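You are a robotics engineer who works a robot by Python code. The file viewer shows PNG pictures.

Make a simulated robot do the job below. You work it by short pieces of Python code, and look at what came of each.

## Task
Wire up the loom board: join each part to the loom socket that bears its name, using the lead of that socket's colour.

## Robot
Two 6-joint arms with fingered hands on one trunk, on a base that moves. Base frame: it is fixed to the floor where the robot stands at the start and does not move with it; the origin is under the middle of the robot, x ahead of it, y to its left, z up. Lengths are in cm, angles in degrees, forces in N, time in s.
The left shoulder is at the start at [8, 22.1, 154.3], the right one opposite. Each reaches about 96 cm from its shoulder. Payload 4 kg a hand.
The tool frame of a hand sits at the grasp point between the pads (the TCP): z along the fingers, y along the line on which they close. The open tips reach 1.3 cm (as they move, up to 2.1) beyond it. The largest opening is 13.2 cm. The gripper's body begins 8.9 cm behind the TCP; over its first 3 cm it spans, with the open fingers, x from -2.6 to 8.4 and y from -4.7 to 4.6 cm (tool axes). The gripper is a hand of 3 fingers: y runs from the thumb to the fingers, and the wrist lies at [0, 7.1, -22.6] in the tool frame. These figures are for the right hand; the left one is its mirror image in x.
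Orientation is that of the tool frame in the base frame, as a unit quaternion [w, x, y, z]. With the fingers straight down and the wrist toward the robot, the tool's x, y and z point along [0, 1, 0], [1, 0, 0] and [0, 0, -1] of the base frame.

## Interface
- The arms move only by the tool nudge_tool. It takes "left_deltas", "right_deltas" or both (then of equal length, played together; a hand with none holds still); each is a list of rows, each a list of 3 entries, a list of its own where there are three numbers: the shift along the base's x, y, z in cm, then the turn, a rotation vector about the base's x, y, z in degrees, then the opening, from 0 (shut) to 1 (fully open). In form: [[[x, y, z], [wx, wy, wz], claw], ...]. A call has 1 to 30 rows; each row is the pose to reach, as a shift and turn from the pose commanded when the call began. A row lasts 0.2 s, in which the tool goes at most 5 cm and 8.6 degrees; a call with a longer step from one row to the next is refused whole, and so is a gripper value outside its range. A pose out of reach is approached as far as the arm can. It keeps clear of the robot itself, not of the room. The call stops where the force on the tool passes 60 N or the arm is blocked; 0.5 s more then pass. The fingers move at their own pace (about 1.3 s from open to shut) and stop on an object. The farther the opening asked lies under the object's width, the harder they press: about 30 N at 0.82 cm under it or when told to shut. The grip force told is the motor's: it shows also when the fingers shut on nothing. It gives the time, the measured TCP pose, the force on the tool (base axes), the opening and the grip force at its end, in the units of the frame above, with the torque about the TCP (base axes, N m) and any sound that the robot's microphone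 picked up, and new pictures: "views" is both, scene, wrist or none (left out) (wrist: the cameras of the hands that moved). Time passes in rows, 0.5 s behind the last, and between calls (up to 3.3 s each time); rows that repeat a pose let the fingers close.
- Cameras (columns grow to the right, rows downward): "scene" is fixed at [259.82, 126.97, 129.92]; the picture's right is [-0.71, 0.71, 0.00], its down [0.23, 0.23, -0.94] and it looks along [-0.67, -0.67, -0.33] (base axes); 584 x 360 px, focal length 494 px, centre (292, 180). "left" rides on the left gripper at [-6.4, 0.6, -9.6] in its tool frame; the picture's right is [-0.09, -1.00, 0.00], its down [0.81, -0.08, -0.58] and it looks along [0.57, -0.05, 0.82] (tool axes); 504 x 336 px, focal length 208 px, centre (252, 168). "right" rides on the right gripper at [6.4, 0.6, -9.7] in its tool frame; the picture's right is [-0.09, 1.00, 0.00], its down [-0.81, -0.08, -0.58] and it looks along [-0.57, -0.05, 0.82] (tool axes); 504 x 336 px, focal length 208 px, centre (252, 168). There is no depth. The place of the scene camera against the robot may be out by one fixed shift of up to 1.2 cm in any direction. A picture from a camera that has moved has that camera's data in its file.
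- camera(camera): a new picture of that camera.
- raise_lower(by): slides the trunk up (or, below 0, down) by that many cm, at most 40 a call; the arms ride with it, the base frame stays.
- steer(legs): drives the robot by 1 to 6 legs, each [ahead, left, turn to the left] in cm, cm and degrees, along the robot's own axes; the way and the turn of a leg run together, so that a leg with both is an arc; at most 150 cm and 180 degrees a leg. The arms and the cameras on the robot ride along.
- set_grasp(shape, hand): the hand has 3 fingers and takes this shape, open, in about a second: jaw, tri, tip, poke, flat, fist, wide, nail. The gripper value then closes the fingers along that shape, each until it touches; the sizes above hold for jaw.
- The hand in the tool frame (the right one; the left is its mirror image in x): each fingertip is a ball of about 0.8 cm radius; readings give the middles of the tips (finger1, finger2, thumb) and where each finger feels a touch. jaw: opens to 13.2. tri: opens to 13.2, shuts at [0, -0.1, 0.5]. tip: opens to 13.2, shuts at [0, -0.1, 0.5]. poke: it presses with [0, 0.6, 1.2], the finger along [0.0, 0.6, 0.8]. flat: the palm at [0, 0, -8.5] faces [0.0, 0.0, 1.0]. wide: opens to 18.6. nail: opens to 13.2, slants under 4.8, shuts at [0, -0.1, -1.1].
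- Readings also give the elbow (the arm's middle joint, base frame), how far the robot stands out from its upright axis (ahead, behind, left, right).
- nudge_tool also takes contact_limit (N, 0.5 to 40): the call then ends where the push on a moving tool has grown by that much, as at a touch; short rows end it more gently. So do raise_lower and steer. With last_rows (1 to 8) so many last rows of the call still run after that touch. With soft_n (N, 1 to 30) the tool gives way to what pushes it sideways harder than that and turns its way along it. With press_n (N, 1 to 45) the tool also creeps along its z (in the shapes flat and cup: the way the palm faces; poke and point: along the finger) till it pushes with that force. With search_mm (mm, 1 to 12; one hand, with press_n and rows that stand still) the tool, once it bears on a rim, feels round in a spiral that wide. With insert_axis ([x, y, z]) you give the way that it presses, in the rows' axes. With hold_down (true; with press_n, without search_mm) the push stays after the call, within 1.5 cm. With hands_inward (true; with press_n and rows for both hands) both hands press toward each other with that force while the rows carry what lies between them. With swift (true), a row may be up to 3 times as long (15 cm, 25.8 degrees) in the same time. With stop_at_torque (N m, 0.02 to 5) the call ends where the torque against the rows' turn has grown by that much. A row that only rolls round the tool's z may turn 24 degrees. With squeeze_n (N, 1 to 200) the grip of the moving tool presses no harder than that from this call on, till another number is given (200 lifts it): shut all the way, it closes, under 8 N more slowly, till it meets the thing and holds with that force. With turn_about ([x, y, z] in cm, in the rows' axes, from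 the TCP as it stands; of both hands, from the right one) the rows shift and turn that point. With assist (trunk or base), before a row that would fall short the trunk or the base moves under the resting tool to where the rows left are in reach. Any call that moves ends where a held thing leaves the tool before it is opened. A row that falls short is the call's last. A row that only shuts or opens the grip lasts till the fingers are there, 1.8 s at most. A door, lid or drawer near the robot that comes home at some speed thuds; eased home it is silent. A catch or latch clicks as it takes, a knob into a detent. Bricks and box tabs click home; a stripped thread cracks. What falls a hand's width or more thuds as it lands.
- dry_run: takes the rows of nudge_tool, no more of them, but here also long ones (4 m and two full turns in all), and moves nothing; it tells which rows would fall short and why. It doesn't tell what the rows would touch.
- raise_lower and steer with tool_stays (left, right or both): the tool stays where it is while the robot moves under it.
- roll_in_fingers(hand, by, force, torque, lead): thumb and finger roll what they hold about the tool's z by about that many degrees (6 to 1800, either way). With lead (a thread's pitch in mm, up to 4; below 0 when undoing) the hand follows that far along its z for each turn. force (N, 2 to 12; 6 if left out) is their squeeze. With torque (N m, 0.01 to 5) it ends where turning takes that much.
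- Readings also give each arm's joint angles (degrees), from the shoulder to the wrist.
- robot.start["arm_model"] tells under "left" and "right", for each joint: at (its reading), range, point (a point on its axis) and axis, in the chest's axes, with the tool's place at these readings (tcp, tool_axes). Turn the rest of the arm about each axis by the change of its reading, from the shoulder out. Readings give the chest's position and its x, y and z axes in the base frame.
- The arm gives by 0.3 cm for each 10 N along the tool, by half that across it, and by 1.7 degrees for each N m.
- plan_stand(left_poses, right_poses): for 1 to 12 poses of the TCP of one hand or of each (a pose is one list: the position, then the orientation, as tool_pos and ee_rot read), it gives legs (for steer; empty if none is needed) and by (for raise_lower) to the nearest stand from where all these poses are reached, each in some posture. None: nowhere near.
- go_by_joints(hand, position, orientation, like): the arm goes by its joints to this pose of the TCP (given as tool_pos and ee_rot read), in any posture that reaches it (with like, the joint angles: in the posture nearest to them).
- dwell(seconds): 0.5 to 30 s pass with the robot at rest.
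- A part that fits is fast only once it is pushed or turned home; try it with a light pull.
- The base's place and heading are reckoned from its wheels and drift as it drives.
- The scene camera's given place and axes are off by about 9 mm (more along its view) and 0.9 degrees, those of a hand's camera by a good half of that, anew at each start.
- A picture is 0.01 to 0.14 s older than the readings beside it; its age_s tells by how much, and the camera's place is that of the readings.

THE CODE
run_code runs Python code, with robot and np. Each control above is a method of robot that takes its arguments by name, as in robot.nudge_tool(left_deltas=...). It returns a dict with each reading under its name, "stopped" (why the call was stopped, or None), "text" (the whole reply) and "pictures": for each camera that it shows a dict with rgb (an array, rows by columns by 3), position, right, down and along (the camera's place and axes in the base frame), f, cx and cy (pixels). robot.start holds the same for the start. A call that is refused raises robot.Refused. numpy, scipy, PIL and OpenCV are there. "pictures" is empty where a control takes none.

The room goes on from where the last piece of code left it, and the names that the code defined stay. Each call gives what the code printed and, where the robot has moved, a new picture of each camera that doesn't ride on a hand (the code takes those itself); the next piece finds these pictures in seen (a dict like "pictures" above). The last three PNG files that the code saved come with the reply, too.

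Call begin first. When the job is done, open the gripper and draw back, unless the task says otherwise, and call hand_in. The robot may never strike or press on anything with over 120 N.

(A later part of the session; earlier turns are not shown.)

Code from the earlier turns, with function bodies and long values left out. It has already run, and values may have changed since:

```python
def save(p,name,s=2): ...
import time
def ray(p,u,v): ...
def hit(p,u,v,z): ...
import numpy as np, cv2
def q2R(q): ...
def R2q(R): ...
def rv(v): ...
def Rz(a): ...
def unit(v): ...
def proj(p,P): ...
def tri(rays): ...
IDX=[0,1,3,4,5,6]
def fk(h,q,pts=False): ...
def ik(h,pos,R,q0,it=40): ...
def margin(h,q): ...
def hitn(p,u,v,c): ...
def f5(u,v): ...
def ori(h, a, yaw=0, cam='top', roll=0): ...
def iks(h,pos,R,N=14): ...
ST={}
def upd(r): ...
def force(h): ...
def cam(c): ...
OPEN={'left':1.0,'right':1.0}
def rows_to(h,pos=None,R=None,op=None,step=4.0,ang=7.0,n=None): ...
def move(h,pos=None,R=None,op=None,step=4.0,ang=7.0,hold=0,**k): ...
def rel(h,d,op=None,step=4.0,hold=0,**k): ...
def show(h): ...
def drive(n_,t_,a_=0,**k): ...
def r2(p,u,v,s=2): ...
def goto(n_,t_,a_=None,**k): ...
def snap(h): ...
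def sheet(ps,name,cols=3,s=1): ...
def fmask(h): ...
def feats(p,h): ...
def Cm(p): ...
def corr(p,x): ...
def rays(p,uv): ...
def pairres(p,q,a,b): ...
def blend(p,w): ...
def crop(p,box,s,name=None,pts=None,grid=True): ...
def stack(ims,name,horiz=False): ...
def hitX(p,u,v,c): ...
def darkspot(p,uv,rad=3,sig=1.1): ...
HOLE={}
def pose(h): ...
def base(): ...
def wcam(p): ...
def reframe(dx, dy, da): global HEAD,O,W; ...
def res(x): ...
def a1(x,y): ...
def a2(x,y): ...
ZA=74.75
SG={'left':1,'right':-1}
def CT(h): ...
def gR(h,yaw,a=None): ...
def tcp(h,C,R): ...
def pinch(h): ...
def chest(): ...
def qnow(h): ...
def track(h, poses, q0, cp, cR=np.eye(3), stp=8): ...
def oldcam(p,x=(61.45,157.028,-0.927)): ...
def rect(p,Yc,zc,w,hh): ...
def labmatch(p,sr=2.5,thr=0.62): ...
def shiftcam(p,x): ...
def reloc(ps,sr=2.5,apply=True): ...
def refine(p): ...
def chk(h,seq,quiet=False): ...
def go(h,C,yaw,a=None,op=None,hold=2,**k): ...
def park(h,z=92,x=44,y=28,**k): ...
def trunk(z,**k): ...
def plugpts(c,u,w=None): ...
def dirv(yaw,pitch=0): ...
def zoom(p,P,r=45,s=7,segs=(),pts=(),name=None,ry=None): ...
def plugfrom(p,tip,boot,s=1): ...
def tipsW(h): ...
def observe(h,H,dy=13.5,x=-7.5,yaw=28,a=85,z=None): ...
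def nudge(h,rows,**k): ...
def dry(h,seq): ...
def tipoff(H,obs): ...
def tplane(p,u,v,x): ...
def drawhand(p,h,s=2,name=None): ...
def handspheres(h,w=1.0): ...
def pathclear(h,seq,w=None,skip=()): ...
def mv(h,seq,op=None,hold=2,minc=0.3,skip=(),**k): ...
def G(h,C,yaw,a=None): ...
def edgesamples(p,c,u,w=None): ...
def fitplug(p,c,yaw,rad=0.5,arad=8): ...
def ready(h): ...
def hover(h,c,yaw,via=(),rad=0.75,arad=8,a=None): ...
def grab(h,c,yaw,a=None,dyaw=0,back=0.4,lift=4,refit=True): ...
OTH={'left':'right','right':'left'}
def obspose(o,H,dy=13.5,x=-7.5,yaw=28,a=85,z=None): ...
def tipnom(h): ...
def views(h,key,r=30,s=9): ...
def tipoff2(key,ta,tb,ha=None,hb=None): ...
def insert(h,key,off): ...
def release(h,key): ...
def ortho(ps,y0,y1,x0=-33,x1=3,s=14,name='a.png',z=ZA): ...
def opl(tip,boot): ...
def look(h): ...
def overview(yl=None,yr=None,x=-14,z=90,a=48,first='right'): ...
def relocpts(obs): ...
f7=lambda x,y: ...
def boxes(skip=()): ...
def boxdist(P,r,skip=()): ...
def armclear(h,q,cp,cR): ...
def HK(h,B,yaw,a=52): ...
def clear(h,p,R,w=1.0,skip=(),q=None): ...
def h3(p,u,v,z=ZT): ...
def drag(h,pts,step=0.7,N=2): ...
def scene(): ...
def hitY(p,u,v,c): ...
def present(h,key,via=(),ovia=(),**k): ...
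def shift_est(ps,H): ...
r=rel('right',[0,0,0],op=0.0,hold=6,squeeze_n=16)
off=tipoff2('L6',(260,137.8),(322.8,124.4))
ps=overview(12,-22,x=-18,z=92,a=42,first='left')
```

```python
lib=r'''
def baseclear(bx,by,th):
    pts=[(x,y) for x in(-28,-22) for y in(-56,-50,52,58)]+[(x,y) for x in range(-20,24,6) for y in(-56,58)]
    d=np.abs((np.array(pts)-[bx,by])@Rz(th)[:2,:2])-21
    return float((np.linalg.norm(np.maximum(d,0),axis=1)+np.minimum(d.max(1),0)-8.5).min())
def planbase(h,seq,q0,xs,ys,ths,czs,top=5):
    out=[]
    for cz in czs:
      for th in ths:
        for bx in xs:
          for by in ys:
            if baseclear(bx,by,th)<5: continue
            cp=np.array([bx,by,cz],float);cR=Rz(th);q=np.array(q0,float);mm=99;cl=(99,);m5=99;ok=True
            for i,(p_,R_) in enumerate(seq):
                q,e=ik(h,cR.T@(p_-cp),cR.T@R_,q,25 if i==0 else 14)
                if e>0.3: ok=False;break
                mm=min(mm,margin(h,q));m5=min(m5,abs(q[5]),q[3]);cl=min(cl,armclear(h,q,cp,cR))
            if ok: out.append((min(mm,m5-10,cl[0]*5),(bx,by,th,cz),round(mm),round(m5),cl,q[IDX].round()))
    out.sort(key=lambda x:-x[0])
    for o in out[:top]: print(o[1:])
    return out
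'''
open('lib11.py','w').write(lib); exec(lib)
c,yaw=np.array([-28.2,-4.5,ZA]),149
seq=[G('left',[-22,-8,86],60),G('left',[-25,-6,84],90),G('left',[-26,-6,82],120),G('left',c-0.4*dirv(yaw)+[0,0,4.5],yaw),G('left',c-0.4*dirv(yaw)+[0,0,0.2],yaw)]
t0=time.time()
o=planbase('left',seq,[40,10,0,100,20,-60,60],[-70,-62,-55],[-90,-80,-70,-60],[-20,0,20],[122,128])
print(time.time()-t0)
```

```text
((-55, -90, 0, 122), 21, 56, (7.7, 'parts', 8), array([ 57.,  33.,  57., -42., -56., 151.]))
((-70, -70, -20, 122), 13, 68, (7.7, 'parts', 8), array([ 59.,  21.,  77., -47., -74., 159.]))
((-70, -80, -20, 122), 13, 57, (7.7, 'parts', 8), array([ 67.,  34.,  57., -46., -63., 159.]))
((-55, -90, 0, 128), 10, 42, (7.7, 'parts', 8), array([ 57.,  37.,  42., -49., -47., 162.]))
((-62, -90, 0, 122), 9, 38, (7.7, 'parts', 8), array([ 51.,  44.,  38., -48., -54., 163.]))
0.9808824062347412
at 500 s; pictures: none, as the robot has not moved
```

```python
b=base()
mv('right',[G('right',[b[0]+55,b[1]-27,92],0)],op=0.3)
ready('left')
mv('left',[G('left',[b[0]+56,b[1]+38,91],25)],op=0.3)
goto(-72,-88,0)
trunk(122,tool_stays='both')
mv('left',[G('left',[-18,-36,88],45)])
goto(-57,-88,0,tool_stays='left')
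reloc([look('left')]);print(base())
p,c,yaw=hover('left',c,yaw,via=[G('left',[-22,-10,88],70),G('left',[-26,-6,84],120)],rad=1.0)
show('left')
zoom(p,c,r=110,ry=70,s=4,segs=plugpts(c,dirv(yaw)),name='a.png')
```

```text
reloc 4 [-0.4   1.49 -0.23] res 0.08; reloc 4 [-0.01 -0.    0.02] res 0.03; 
[-56.711 -90.038  -0.488]
fit [-28.52  -4.66] 150.5 moved [-0.32 -0.16] 1.5 score 3.08
left p [-27.67  -4.56  79.93] z [-0.74  0.44 -0.5 ] y [-0.64 -0.68  0.36] F [0.2 0.2 0. ] w 3.97 g 0.0 q [55.9, 34.1, 63.3, -39.8, -62.2, 147.1]
at 523 s; pictures: scene, a.png
```

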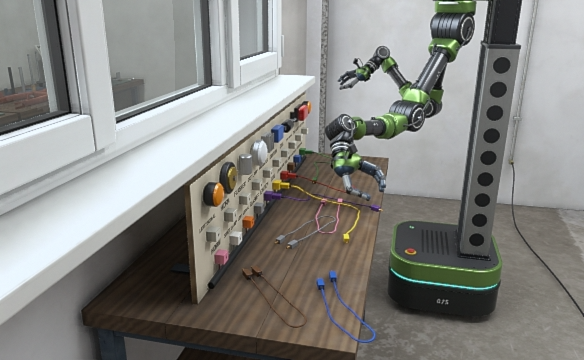

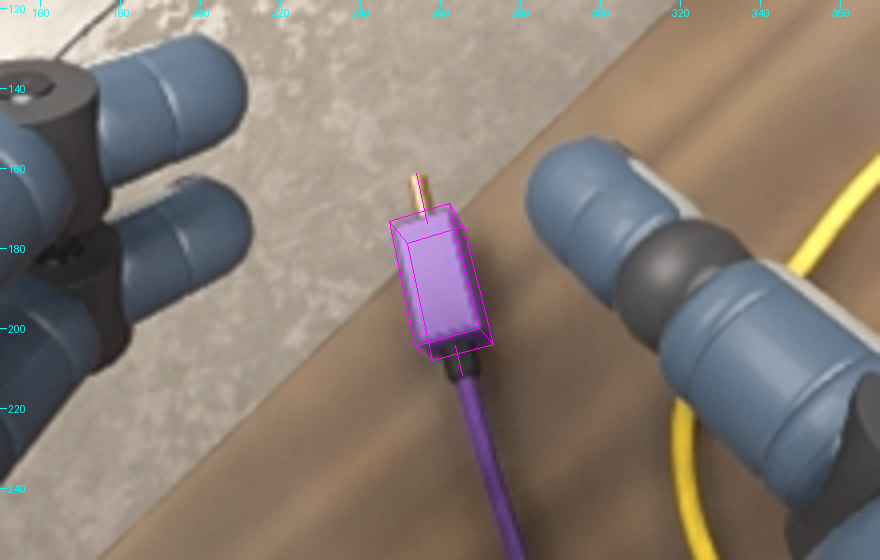

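```python
grab('left',c,yaw,back=0.5)
mv('left',[G('left',[-24,-8,85],115),G('left',[-19,-11,88],70),G('left',[-15,-12,89],45)],ang=5,step=2)
print(ST['left_width'],ST['left_gripper_force'])
```

```text
fit [-28.47  -4.66] 151.0 moved [0.05 0.  ] 0.5 score 2.78
touch z 75.12 74.87 w 0.53 g 15.5 [None, [0.91, 0.82, 0.49], [0.28, -0.25, 0.3]] [[-1.19, 0.07, 0.03], [1.2, 1.25, 0.65], [0.04, -0.86, 0.32]]
0.51 15.0
at 541 s; pictures: scene, a.png
```

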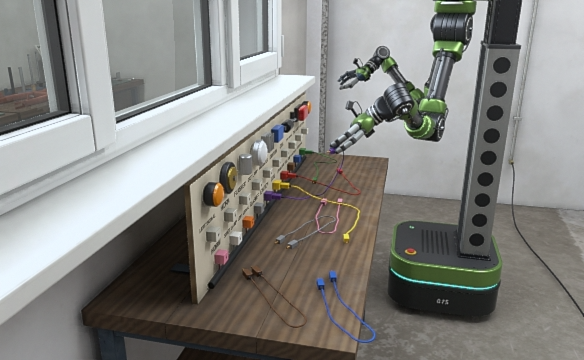

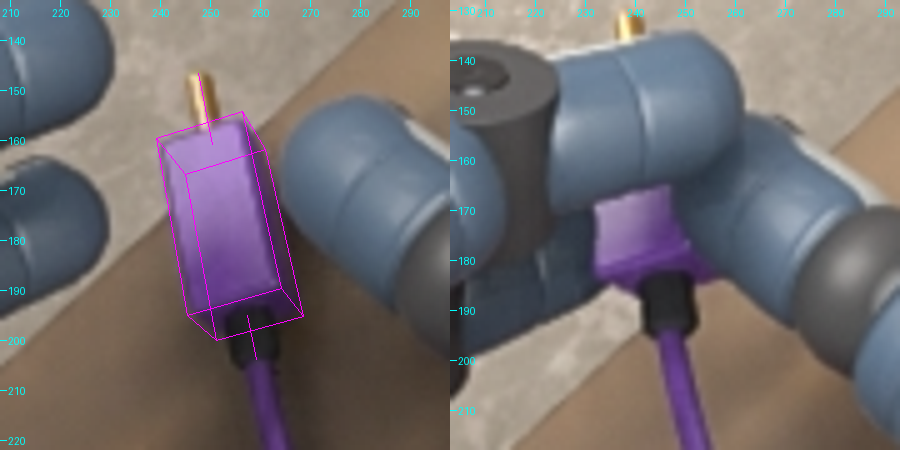

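```python
goto(-70,-84,0,tool_stays='left')
goto(-70,-27,0,tool_stays='left')
trunk(133,tool_stays='both')
reloc([look('left'),look('right')]);print(base())
present('left','U5')
```

```text
reloc 6 [-0.08 -0.72  0.3 ] res 0.07; reloc 6 [-0.   -0.    0.01] res 0.09; 
[-69.573 -25.363  -1.   ]
cam shift [-0.04  0.03  0.05]
shift 15 [0.06 0.03]
grip 14.4
nominal tip-hole [-1.19 -0.19  0.05] pred own [[236.9, 124.7], [241.9, 137.7]] other [[173.5, 96.9], [166.3, 101.0]]
a hole (array([236.6, 124.9]), np.float64(0.68)) b hole (array([172.6,  96.6]), np.float64(0.62))
at 567 s; pictures: scene, a.png
```

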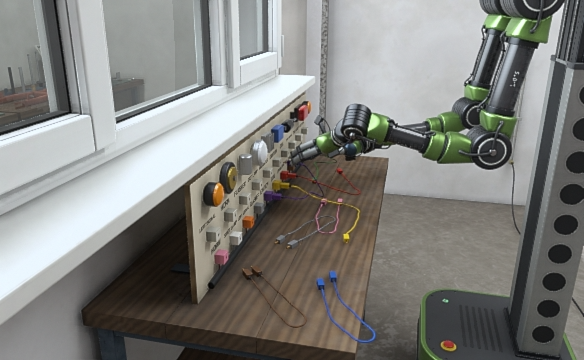

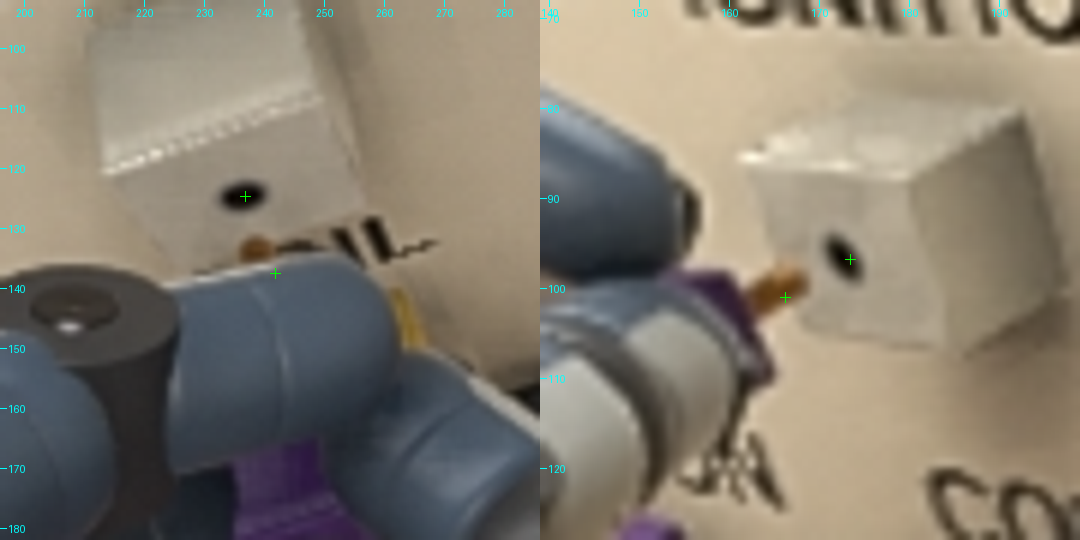

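```python
off=tipoff2('U5',(238.4,133.6),(167.8,99.2))
if insert('left','U5',off): release('left','U5')
else: views('left','U5')
```

```text
tip-hole [-0.73 -0.02 -0.  ] [0.02, 0.02]
depth 0.92 F [-6.   0.8  0.6] heard None stop False
depth 1.45 F [-12.6   1.4   1.5] heard snap stop False
pull [1.5 1.1 0.9] moved -0.03
at 580 s; pictures: scene, a.png
```

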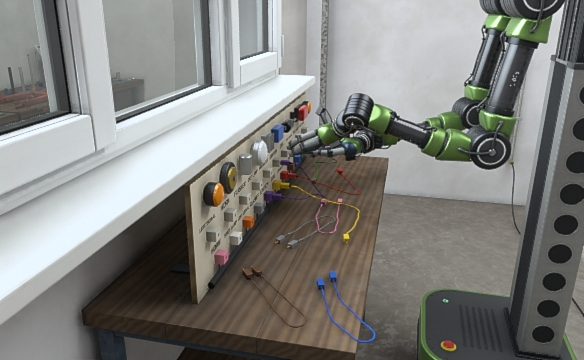

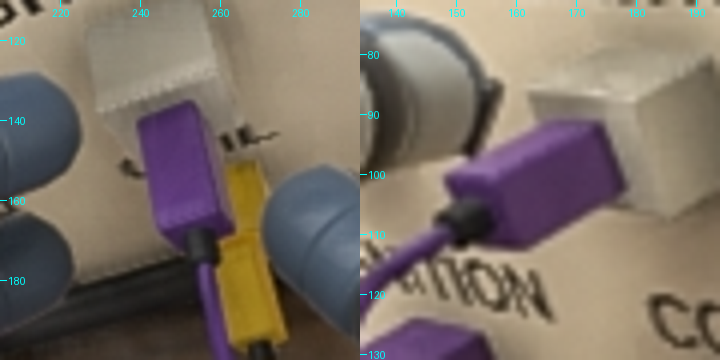

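```python
def retreat(o,z=92,x=-16,dy=None):
    b=base();p,R=pose(o);y=b[1]+SG[o]*26 if dy is None else dy
    mv(o,[(np.array([min(p[0],-10),p[1]+SG[o]*2,max(p[2]+2,89)]),R),G(o,[x,y,z],0)],op=0.3,hold=0)
retreat('right')
mv('left',[G('left',[-12,-4,93],0),G('left',[-17,8,91],35)],op=0.3)
goto(-70,-35,0,tool_stays='left');trunk(126,tool_stays='both')
reloc([look('left')])
c,yaw=np.array([-22.45,17.0,ZA]),100
p,c,yaw=hover('left',c,yaw,via=[G('left',[-22,14,85],80)],rad=1.0)
z0=zoom(p,c,r=90,ry=45,s=5,segs=plugpts(c,dirv(yaw)))
stack([z0,grab('left',c,yaw,back=0.5)],'a.png')
```

```text
reloc 4 [0.06 0.27 0.16] res 0.03; reloc 4 [0.01 0.   0.01] res 0.01; 
fit [-22.73  17.  ] 101.4 moved [-0.28 -0.  ] 1.4 score 3.51
fit [-22.68  16.9 ] 102.0 moved [ 0.05 -0.09] 0.6 score 3.1
touch z 75.21 75.04 w 0.52 g 15.0 [None, [0.95, 0.79, 0.57], [0.33, -0.3, 0.41]] [[-1.22, 0.13, 0.08], [1.16, 1.29, 0.57], [-0.01, -0.88, 0.29]]
at 605 s; pictures: scene, a.png
```

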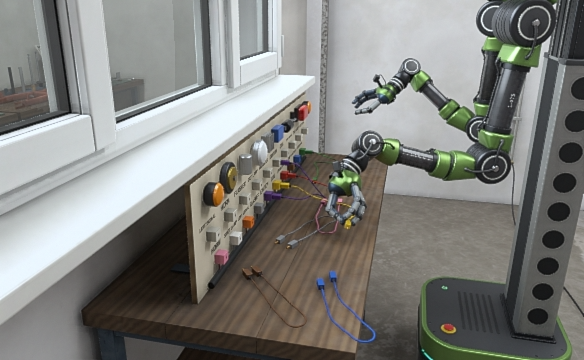

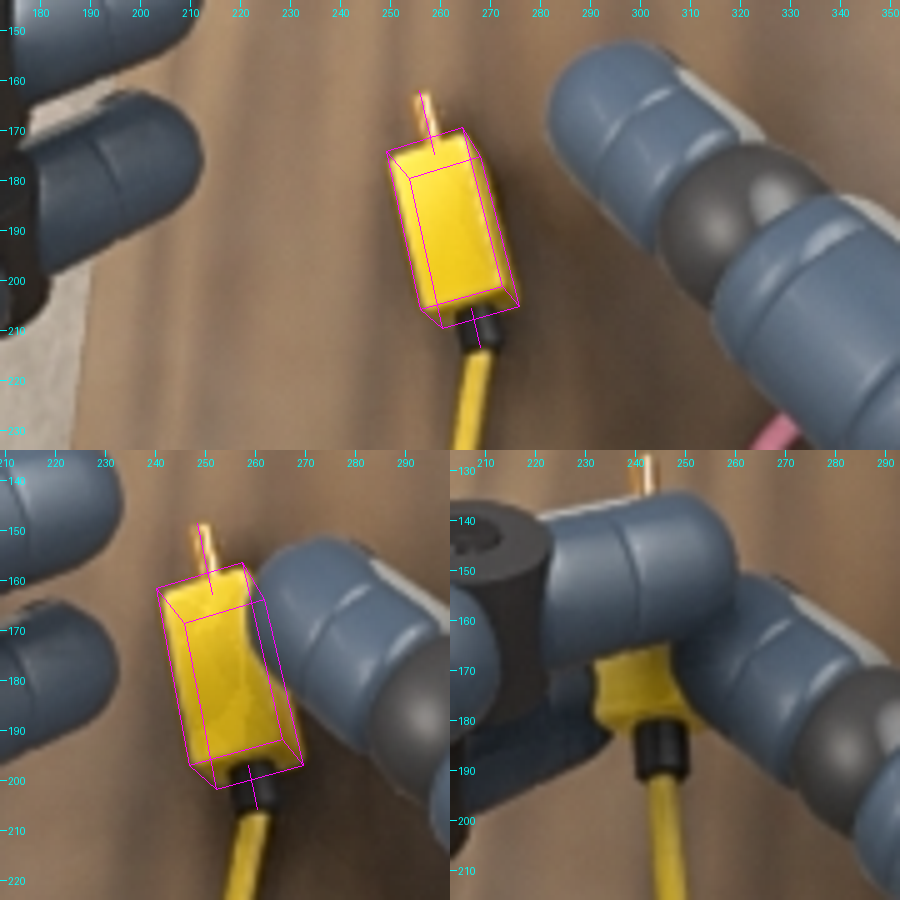

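```python
def inhand(h,p,tip,boot):
    Rg=p['tR']@gR(h,0).T;C=p['tp']+p['tR']@CT(h);out=[]
    for uv in(tip,boot):
        o,d=ray(p,*uv);o=Rg.T@(o-C);d=Rg.T@d;out.append(o+d*(-0.22-o[2])/d[2])
    u=out[0]-out[1];yw=np.degrees(np.arctan2(u[1],u[0]));print('in hand tip',out[0].round(2),'boot',out[1].round(2),'yaw',round(yw,1));return yw
def present(h,key,via=(),ovia=(),yaw=0,a=None,x=-4.2,**k):
    H=HOLE[key];o=OTH[h]
    mv(h,list(via)+[G(h,H+[-7.5,0,1.5],yaw,a)],ang=6,step=3)
    mv(o,list(ovia)+[obspose(o,H,**k)],op=0.0)
    shift_est([look(h),look(o)],H)
    mv(h,[G(h,H+[x,0,0.22],yaw,a)],step=2)
    print('grip',ST[h+'_gripper_force'])
    return views(h,key)
yw=inhand('left',look('left'),(242,128.5),(245.5,191.5))
mv('left',[G('left',[-23,6,92],70),G('left',[-22,-10,99],30),G('left',[-19,-27,94],0),G('left',[-16,-29,85],0),G('left',[-13,-20,88],0)],ang=6,step=2.5)
trunk(132,tool_stays='both')
present('left','U6',yaw=-yw,x=-4.4)
```

```text
in hand tip [ 3.31 -0.03 -0.22] boot [-1.07  0.44 -0.22] yaw -6.2
DRY left hand would fall short: row 2, 3 (row 2: joint 3 at its end (1 is at the shoulder); short by 8.6 cm and 20.0 degrees; another posture of the arm reaches the last pose; with assist the robot looks for a place from which the rows are in reach)
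Traceback (most recent call last):
  File "code83", line 16, in <module>
    mv('left',[G('left',[-23,6,92],70),G('left',[-22,-10,99],30),G('left',[-19,-27,94],0),G('left',[-16,-29,85],0),G('left',[-13,-20,88],0)],ang=6,step=2.5)
    ~~^^^^^^^^^^^^^^^^^^^^^^^^^^^^^^^^^^^^^^^^^^^^^^^^^^^^^^^^^^^^^^^^^^^^^^^^^^^^^^^^^^^^^^^^^^^^^^^^^^^^^^^^^^^^^^^^^^^^^^^^^^^^^^^^^^^^^^^^^^^^^^^^^^^^^^
AssertionError: dry
at 605 s; pictures: scene
```

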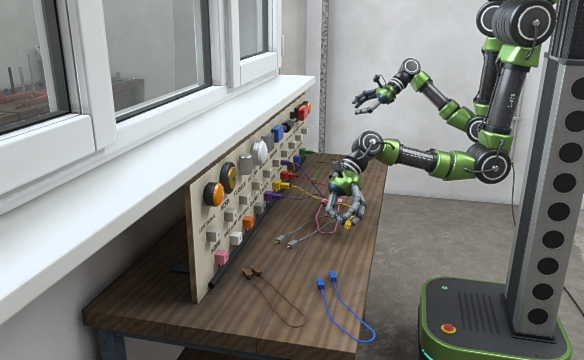

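```python
mv('left',[G('left',[-21,8,88],70)],ang=6,step=2.5)
trunk(139)
mv('left',[G('left',[-18,-10,99],30),G('left',[-16,-27,94],0),G('left',[-15,-29,85],0),G('left',[-13,-20,88],0)],ang=6,step=2.5)
present('left','U6',yaw=-yw*0.8,x=-4.5)
```

```text
shift 16 [-0.12 -0.1 ]
grip 14.8
nominal tip-hole [-1.66  0.37  0.19] pred own [[245.9, 115.5], [241.6, 135.0]] other [[168.3, 94.2], [152.7, 98.1]]
a hole (array([244.9, 115.6]), np.float64(0.65)) b hole (array([167.6,  93.9]), np.float64(0.61))
at 622 s; pictures: scene, a.png
```

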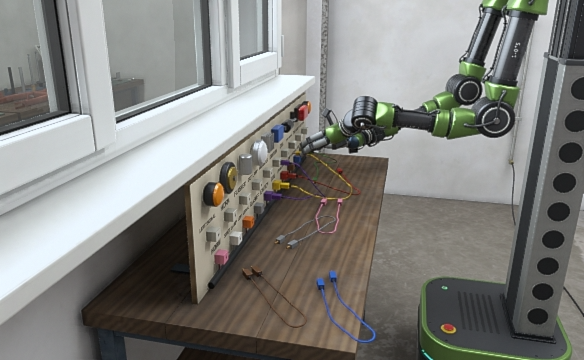

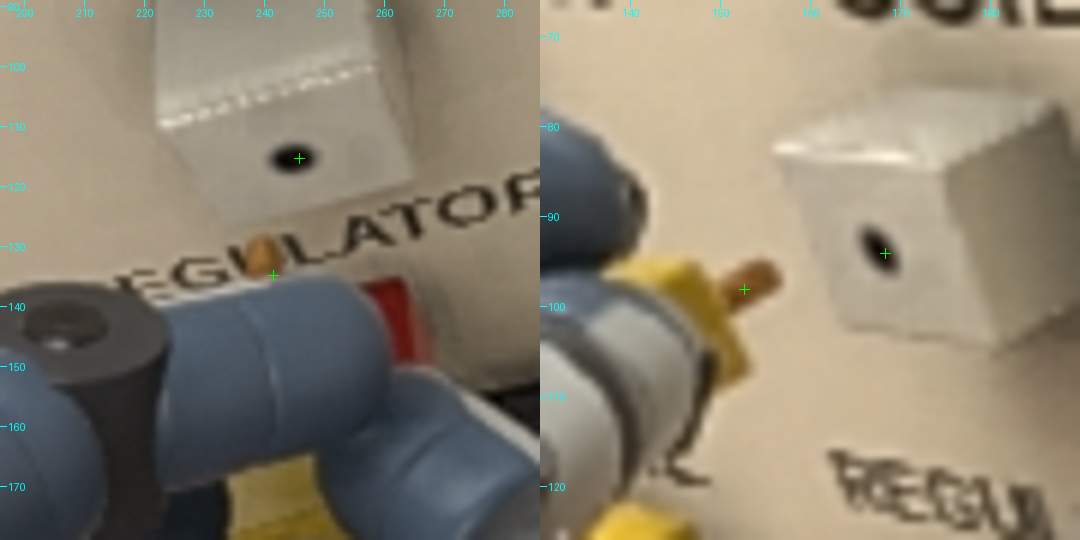

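```python
mv('left',[G('left',HOLE['U6']+[-4.3,-0.05,0.1],1)],step=2)
views('left','U6')
```

```text
nominal tip-hole [-1.41 -0.01 -0.34] pred own [[238.2, 116.1], [242.7, 135.7]] other [[168.1, 94.3], [159.1, 102.9]]
a hole (array([237.1, 116.1]), np.float64(0.67)) b hole (array([167.4,  93.9]), np.float64(0.63))
at 625 s; pictures: scene, a.png
```

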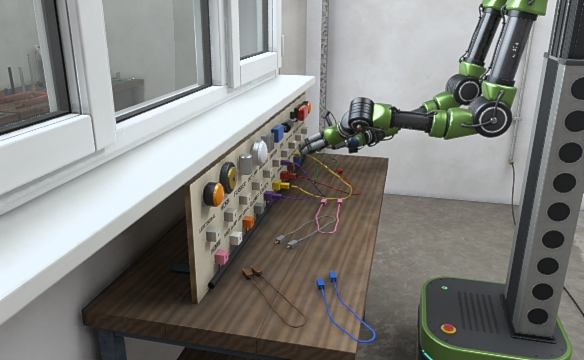

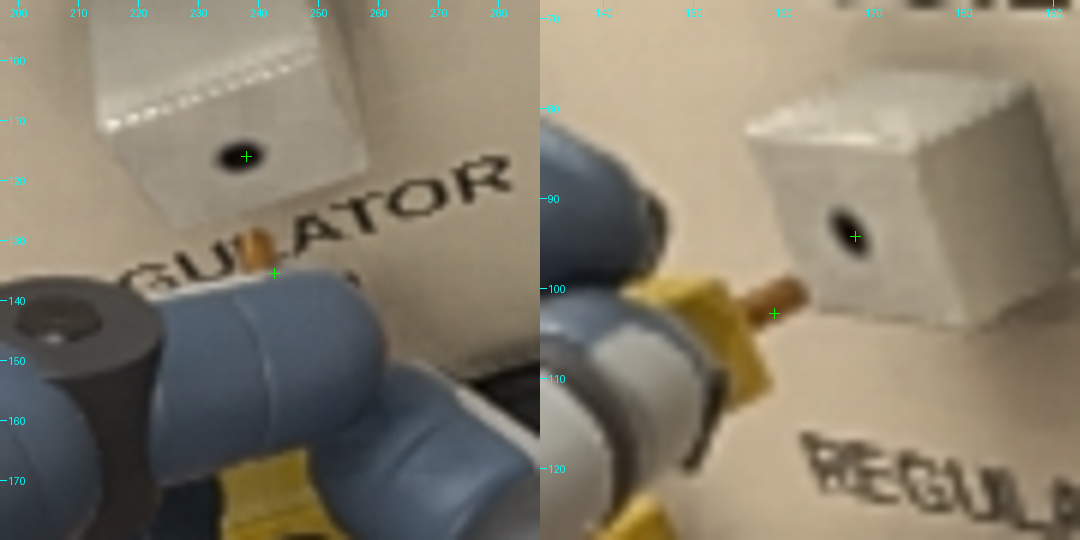

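```python
off=tipoff2('U6',(239.4,129.6),(161.8,100.1))
if insert('left','U6',off):
    im=release('left','U6');im.save('b.png')
    ps=overview(2,-36,x=-15,z=94,a=45)
    ortho(ps,-52,28,s=16)
else: views('left','U6')
```

```text
tip-hole [-0.87  0.07 -0.33] [0.01, 0.01]
depth 0.68 F [-1.6  0.3 -0.3] heard None stop True
depth 1.24 F [-7.9  1.3  0.3] heard snap stop False
pull [ 2.1  1.1 -0.4] moved -0.05
at 648 s; pictures: scene, b.png, a.png
```

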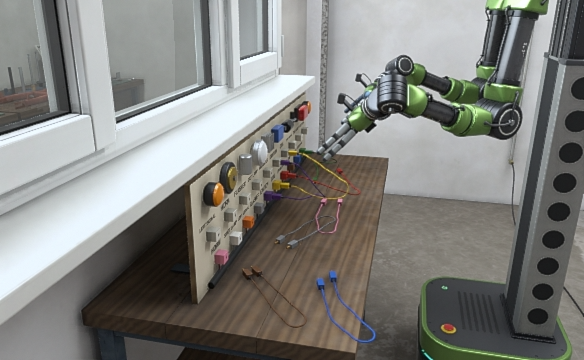

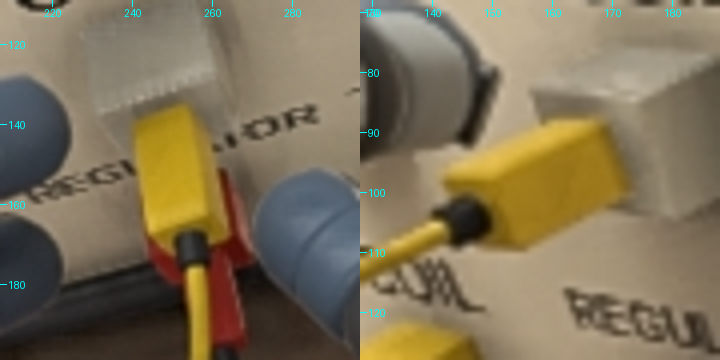

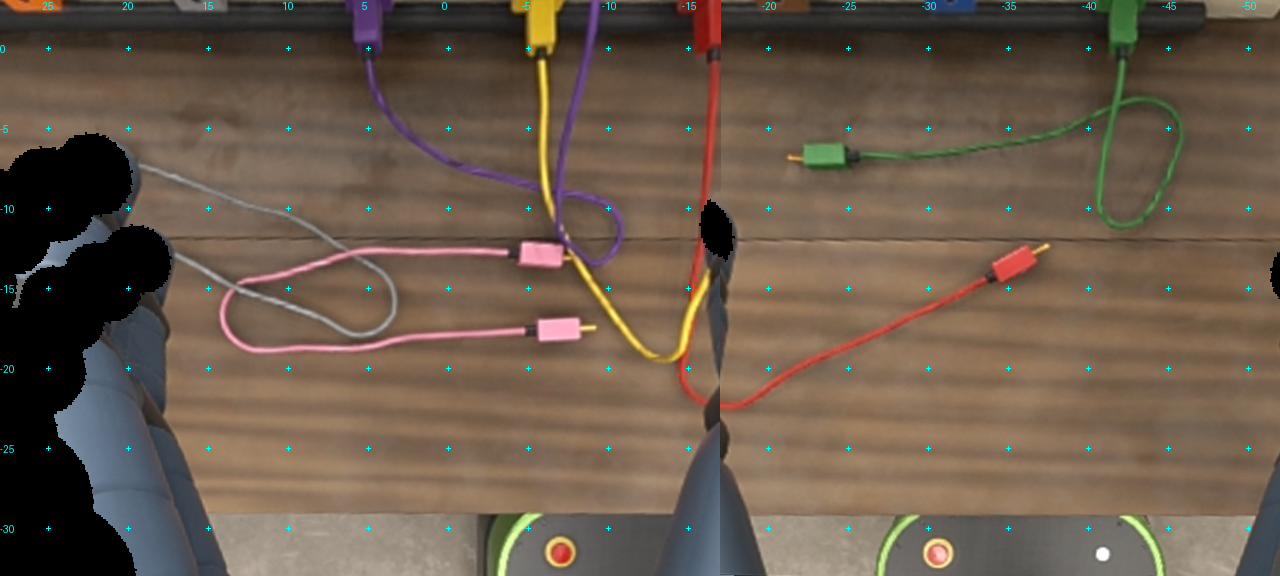

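```python
b=base()
mv('right',[G('right',[-16,b[1]-22,93],0)],op=0.3)
mv('left',[G('left',[-17,b[1]+25,90],0,50)],op=0.3)
goto(-71,-8,0);trunk(132,tool_stays='both')
reloc([look('left'),look('right')])
def hook(h,B,yaw,a=50,via=()):
    mv(h,list(via)+[HK(h,[B[0],B[1],77.3],yaw,a)],op=0.0,hold=5,step=3)
    rel(h,np.array([B[0],B[1],75.8])-tipsW(h)[1],step=0.8)
    upd(robot.nudge_tool(**{h+'_deltas':[[[0,0,-0.12*(i+1)],[0,0,0],0.0] for i in range(11)]},contact_limit=2));print('hook at',tipsW(h)[1].round(2))
hook('left',(-17.2,11.0),-15)
drag('left',[(-0.3,3),(-2.5,11)])
drag('left',[(-1.5,8)])
rel('left',[0,-0.7,3],step=1)
mv('left',[(np.array([-16,14,92.]),ori('left',45,0))],op=1.0)
ortho([look('left'),look('right')],-25,45,s=16)
```

```text
reloc 12 [ 0.13 -0.15 -0.06] res 0.12; reloc 12 [ 0. -0. -0.] res 0.14; 
hook at [-16.94  10.89  74.91]
[-19.548  21.979  74.888] [ 0.794 -0.616  1.8  ] None
[-20.982  29.855  74.898] [-0.49  -1.345  3.4  ] None
at 672 s; pictures: scene, a.png
```

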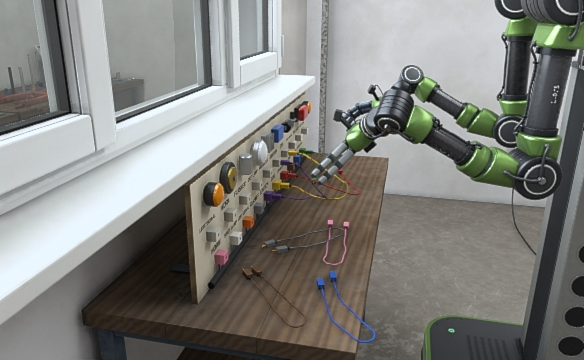

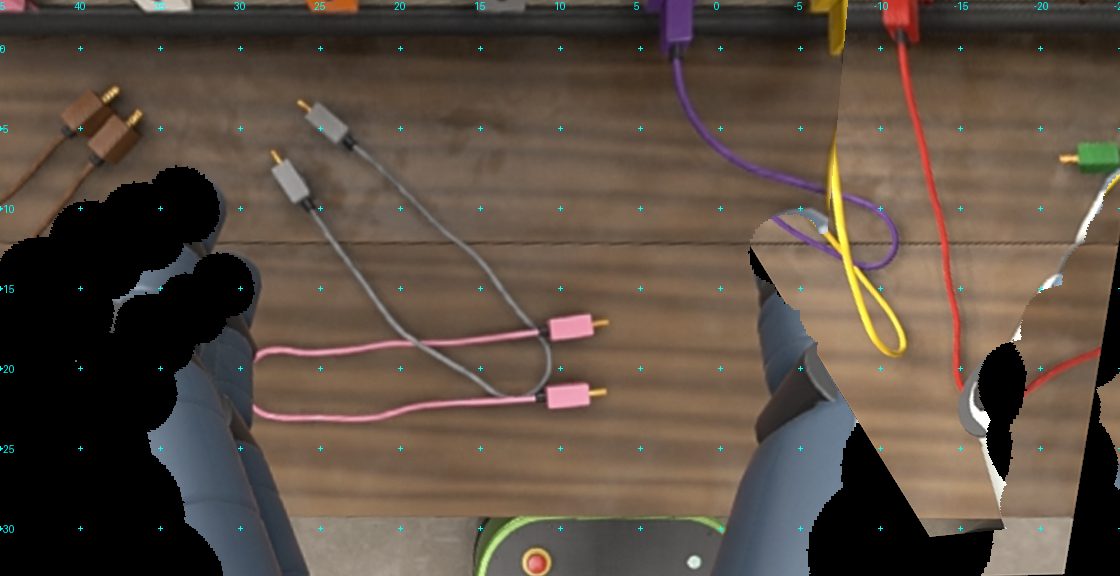

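```python
mv('left',[G('left',[-16,20,93],0)],op=0.3)
goto(-71,6,0);trunk(128,tool_stays='both')
mv('right',[G('right',[-15,-28,89],-20)],op=0.3)
reloc([look('right'),look('left')])
c,yaw=np.array([-13.4,-35.4,ZA]),-63
p,c,yaw=hover('right',c,yaw,rad=0.75)
z0=zoom(p,c,r=90,ry=35,s=5,segs=plugpts(c,dirv(yaw)))
stack([z0,grab('right',c,yaw,back=0.4)],'a.png')
```

```text
reloc 10 [ 0.02 -0.12  0.17] res 0.18; reloc 12 [ 0.01 -0.    0.02] res 0.15; 
fit [-13.66 -35.39] -60.8 moved [-0.26  0.01] 2.2 score 3.25
fit [-13.65 -35.36] -60.8 moved [0.01 0.03] -0.1 score 2.63
touch z 75.17 75.09 w 0.53 g 15.1 [None, [-0.9, 0.88, 0.35], [-0.21, -0.33, 0.3]] [[1.18, -0.08, 0.3], [-1.22, 1.31, 0.49], [0.06, -0.85, 0.23]]
at 692 s; pictures: scene, a.png
```

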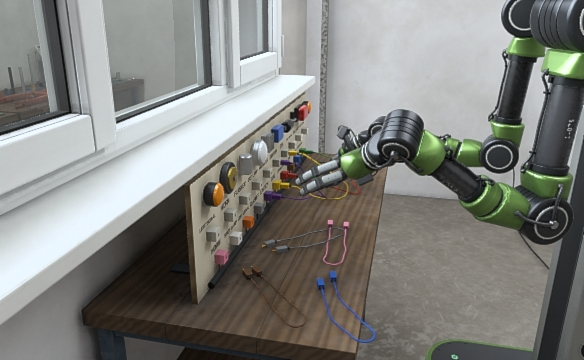

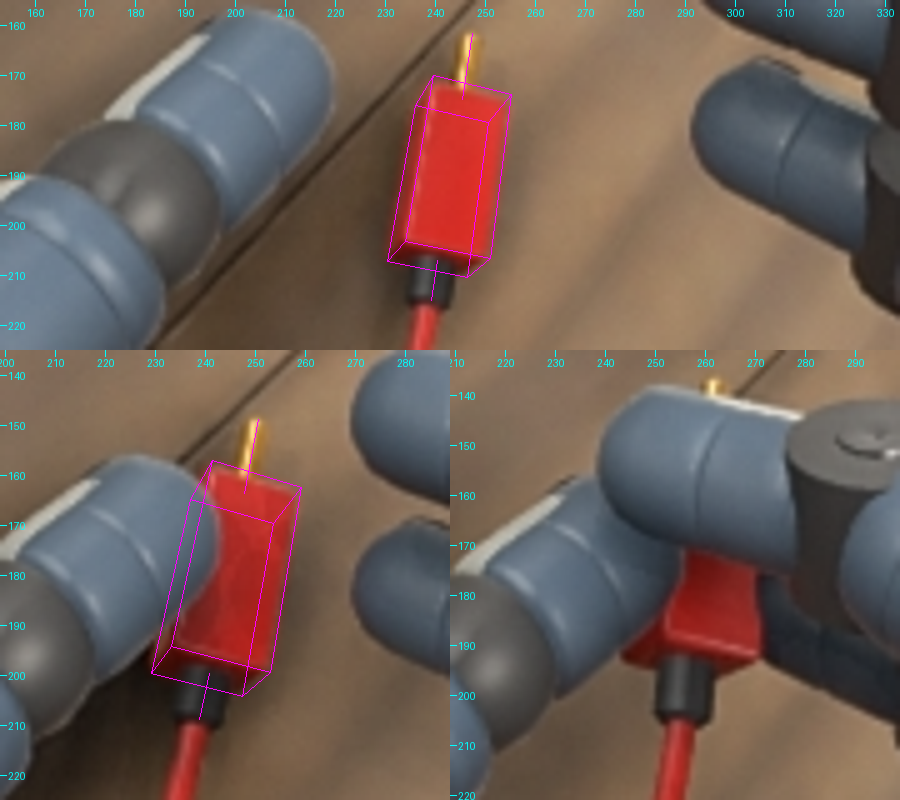

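```python
mv('right',[G('right',[-19,-27,86],-35)],ang=6,step=2.5)
trunk(137,tool_stays='right')
goto(-71,22,0,tool_stays='right')
reloc([look('left'),look('right')])
present('right','U4',via=[G('right',[-19,-12,90],-10),G('right',[-13,2,90],0)])
```

```text
reloc 5 [ 0.07 -0.1  -0.14] res 0.03; reloc 6 [0.02 0.   0.03] res 0.04; 
shift 13 [ 0.02 -0.  ]
grip 14.7
nominal tip-hole [-1.51 -0.23 -0.17] pred own [[260.5, 118.6], [259.7, 139.6]] other [[330.6, 92.8], [342.2, 99.7]]
a hole (array([260.9, 118.6]), np.float64(0.69)) b hole (array([330.9,  92.9]), np.float64(0.54))
at 709 s; pictures: scene, a.png
```

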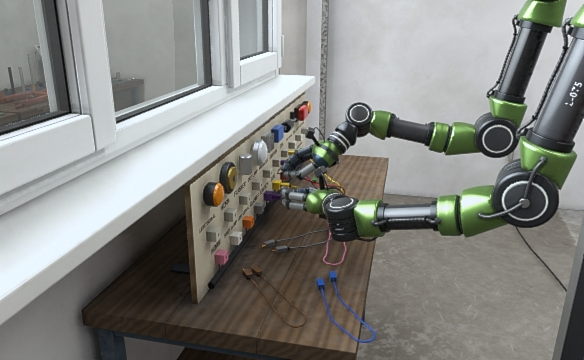

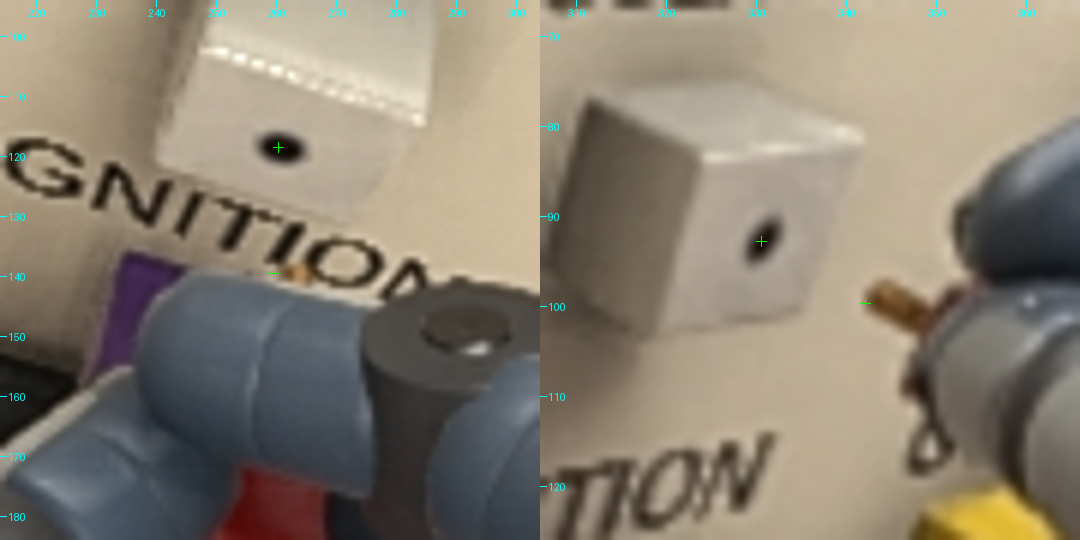

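```python
off=tipoff2('U4',(263.3,139.9),(343,98.4))
if insert('right','U4',off):
    im=release('right','U4');im.save('b.png')
    ps=overview(48,8,x=-16,z=94,a=45,first='left')
    ortho(ps,-20,64,s=15)
else: views('right','U4')
```

```text
tip-hole [-1.43 -0.41 -0.12] [0.06, 0.06]
depth 0.01 F [-2.9 -1.   0.3] heard None stop True
nominal tip-hole [-0.07  0.42 -0.  ] pred own [[267.6, 140.4], [261.2, 139.3]] other [[331.0, 93.0], [328.5, 93.6]]
a hole (array([268.4, 139.9]), np.float64(0.43)) b hole (array([331.6,  92.1]), np.float64(0.34))
at 715 s; pictures: scene, a.png
```

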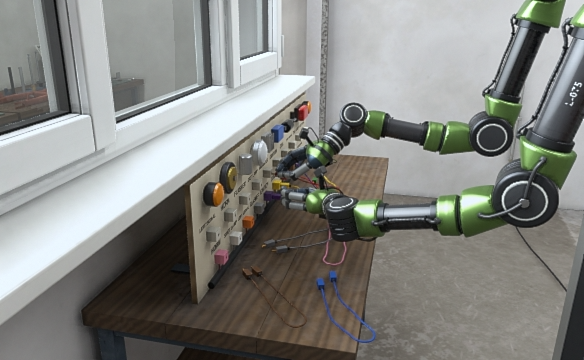

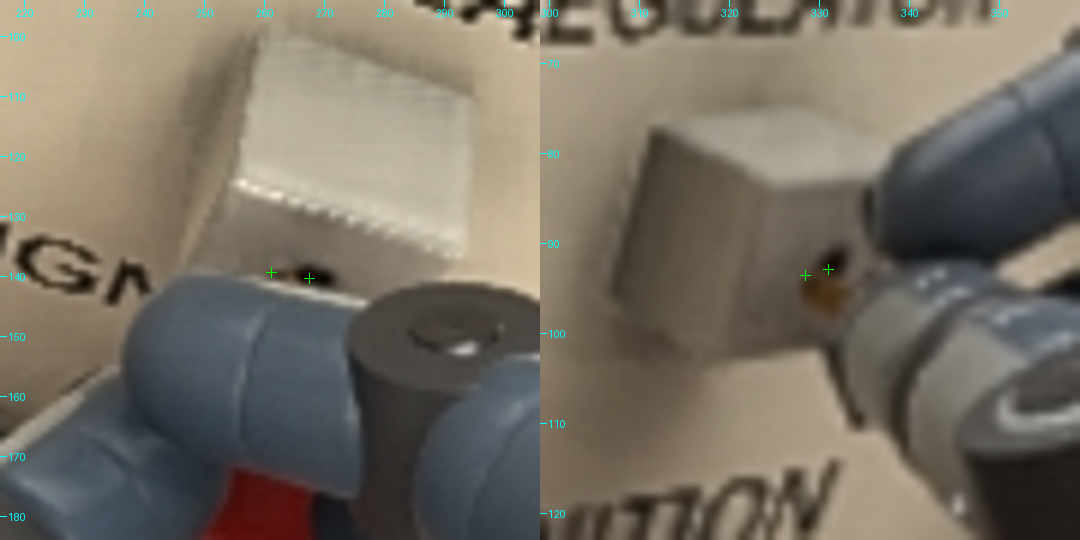

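```python
rel('right',[-0.8,0,0],step=0.3,hold=1)
rel('right',[0,-0.2,0.15],hold=3)
views('right','U4')
```

```text
nominal tip-hole [-0.9   0.26  0.16] pred own [[266.5, 130.8], [261.9, 139.6]] other [[330.8, 92.7], [335.8, 94.6]]
a hole (array([266.9, 130.9]), np.float64(0.71)) b hole (array([331.1,  92.9]), np.float64(0.56))
at 719 s; pictures: scene, a.png
```

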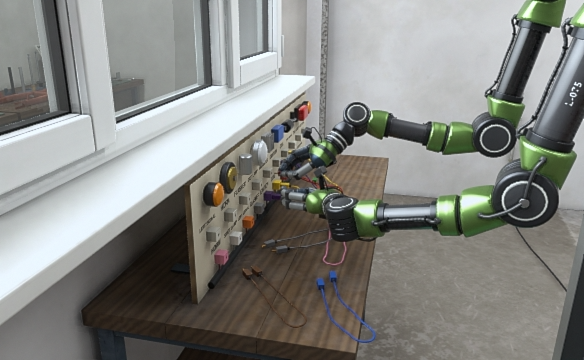

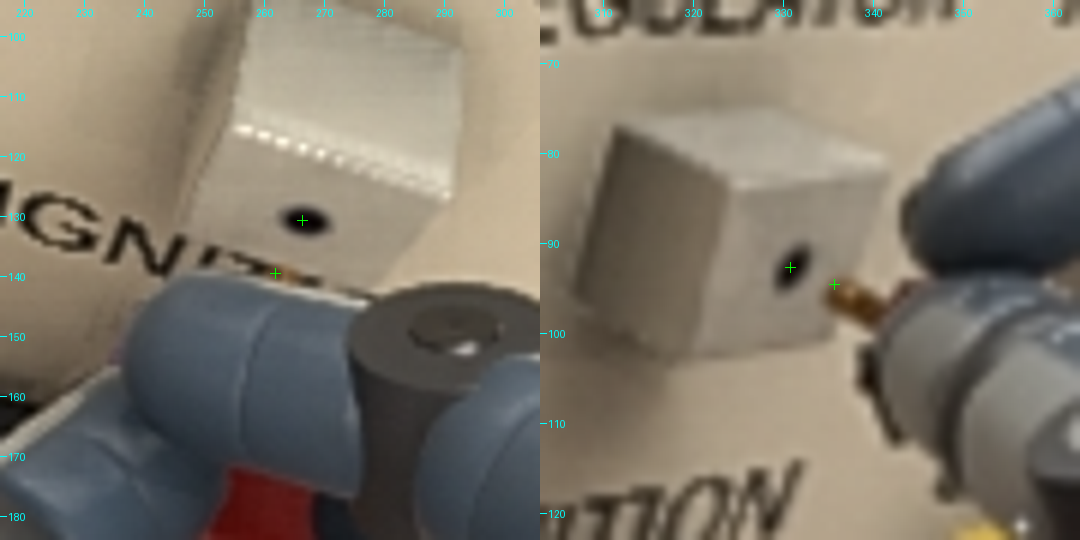

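```python
off=tipoff2('U4',(263.2,140.2),(335.6,95.3))
if insert('right','U4',off):
    im=release('right','U4');im.save('b.png')
    ps=overview(48,8,x=-16,z=94,a=45,first='left')
    ortho(ps,-20,64,s=15)
else: views('right','U4')
```

```text
tip-hole [-0.82  0.17  0.05] [0.02, 0.02]
depth 0.73 F [-1.5  0.   0.7] heard None stop True
depth 1.41 F [-9.4  1.   1.9] heard snap stop False
pull [ 2.8 -0.1  2.7] moved -0.28
at 744 s; pictures: scene, b.png, a.png
```

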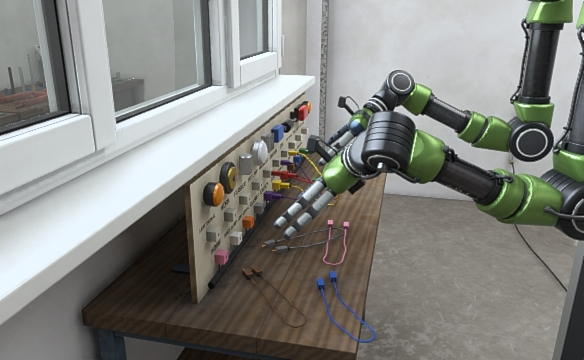

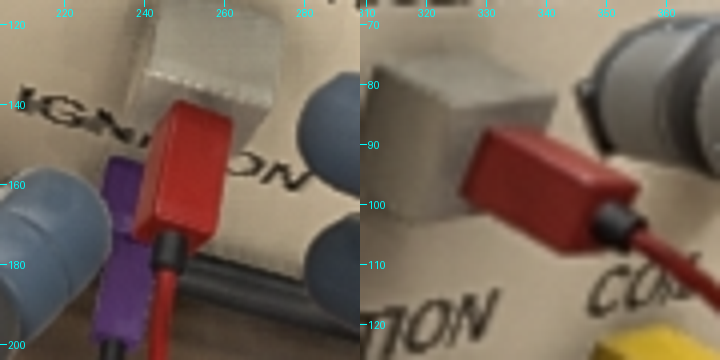

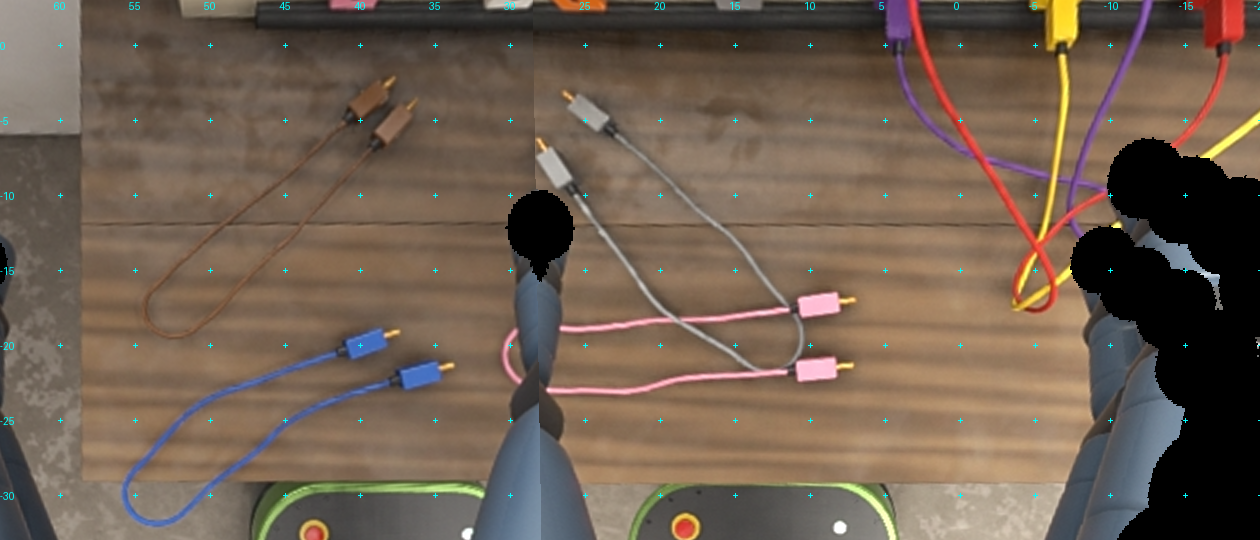

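```python
def travel(bx,by,th=0,cz=None,z=95):
    b=base()
    for h in('left','right'):
        if OPEN[h]>0 or ST[h+'_width']<0.1:
            mv(h,[G(h,[b[0]+53,b[1]+SG[h]*28,z],0)],op=0.3,hold=0)
    goto(bx,by,th)
    if cz: trunk(cz,tool_stays='both')
travel(-70,-76,0,128)
mv('left',[G('left',[-15,-33,92],25)])
reloc([look('left')]);print(base())
goto(-66,-78,0,tool_stays='left');trunk(124,tool_stays='both')
c,yaw=np.array([-6.8,-23.7,ZA]),91
print(clear('left',*G('left',c+[0,-.4,.2],yaw),1.9,('table',)))
ready('left')
mv('left',[G('left',[-12,-27,86],70),G('left',[-9.5,-24,79.5],88)],op=0.3)
p=look('left');c,yaw=fitplug(p,c,yaw,1.0,8)
zoom(p,c,r=150,ry=100,s=3,segs=plugpts(c,dirv(yaw)),name='a.png')
```

```text
reloc 8 [0.02 1.62 0.07] res 0.17; reloc 8 [-0.   -0.    0.01] res 0.14; 
[-70.537 -78.681  -0.858]
(1.8, 'L8', 6)
fit [ -7.01 -24.33] 99.5 moved [-0.21 -0.63] 8.5 score 1.52
at 763 s; pictures: scene, a.png
```

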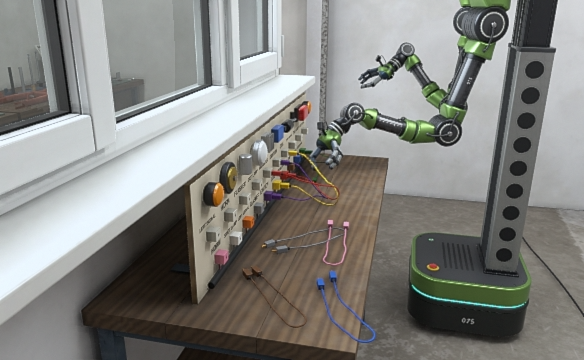

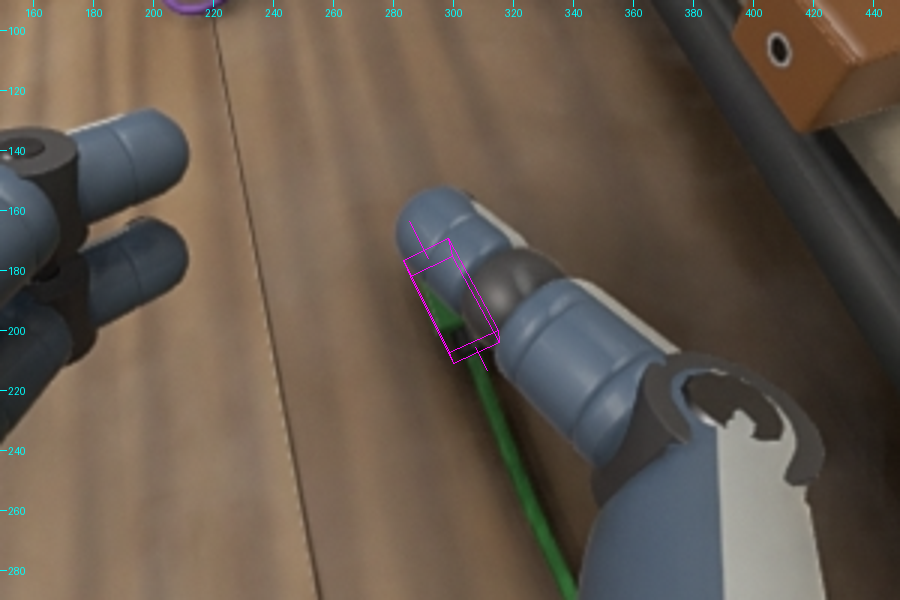

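```python
c,yaw=np.array([-6.9,-23.7,ZA]),91
mv('left',[G('left',[-7.1,-24.1,78],90)],op=0.25)
p=look('left');c,yaw=fitplug(p,c,yaw,0.6,6)
z0=zoom(p,c,r=90,ry=35,s=5,segs=plugpts(c,dirv(yaw)))
stack([z0,grab('left',c,yaw,back=0.4,lift=2)],'a.png')
```

```text
fit [ -6.92 -23.82] 92.3 moved [-0.02 -0.12] 1.3 score 2.83
fit [ -6.97 -23.9 ] 92.4 moved [-0.06 -0.08] 0.1 score 2.61
touch z 75.07 74.99 w 0.47 g 15.6 [None, [0.9, 0.71, 0.46], [0.18, -0.48, 0.27]] [[-1.23, -0.16, 0.17], [1.23, 1.17, 0.53], [-0.02, -1.01, 0.35]]
at 774 s; pictures: scene, a.png
```

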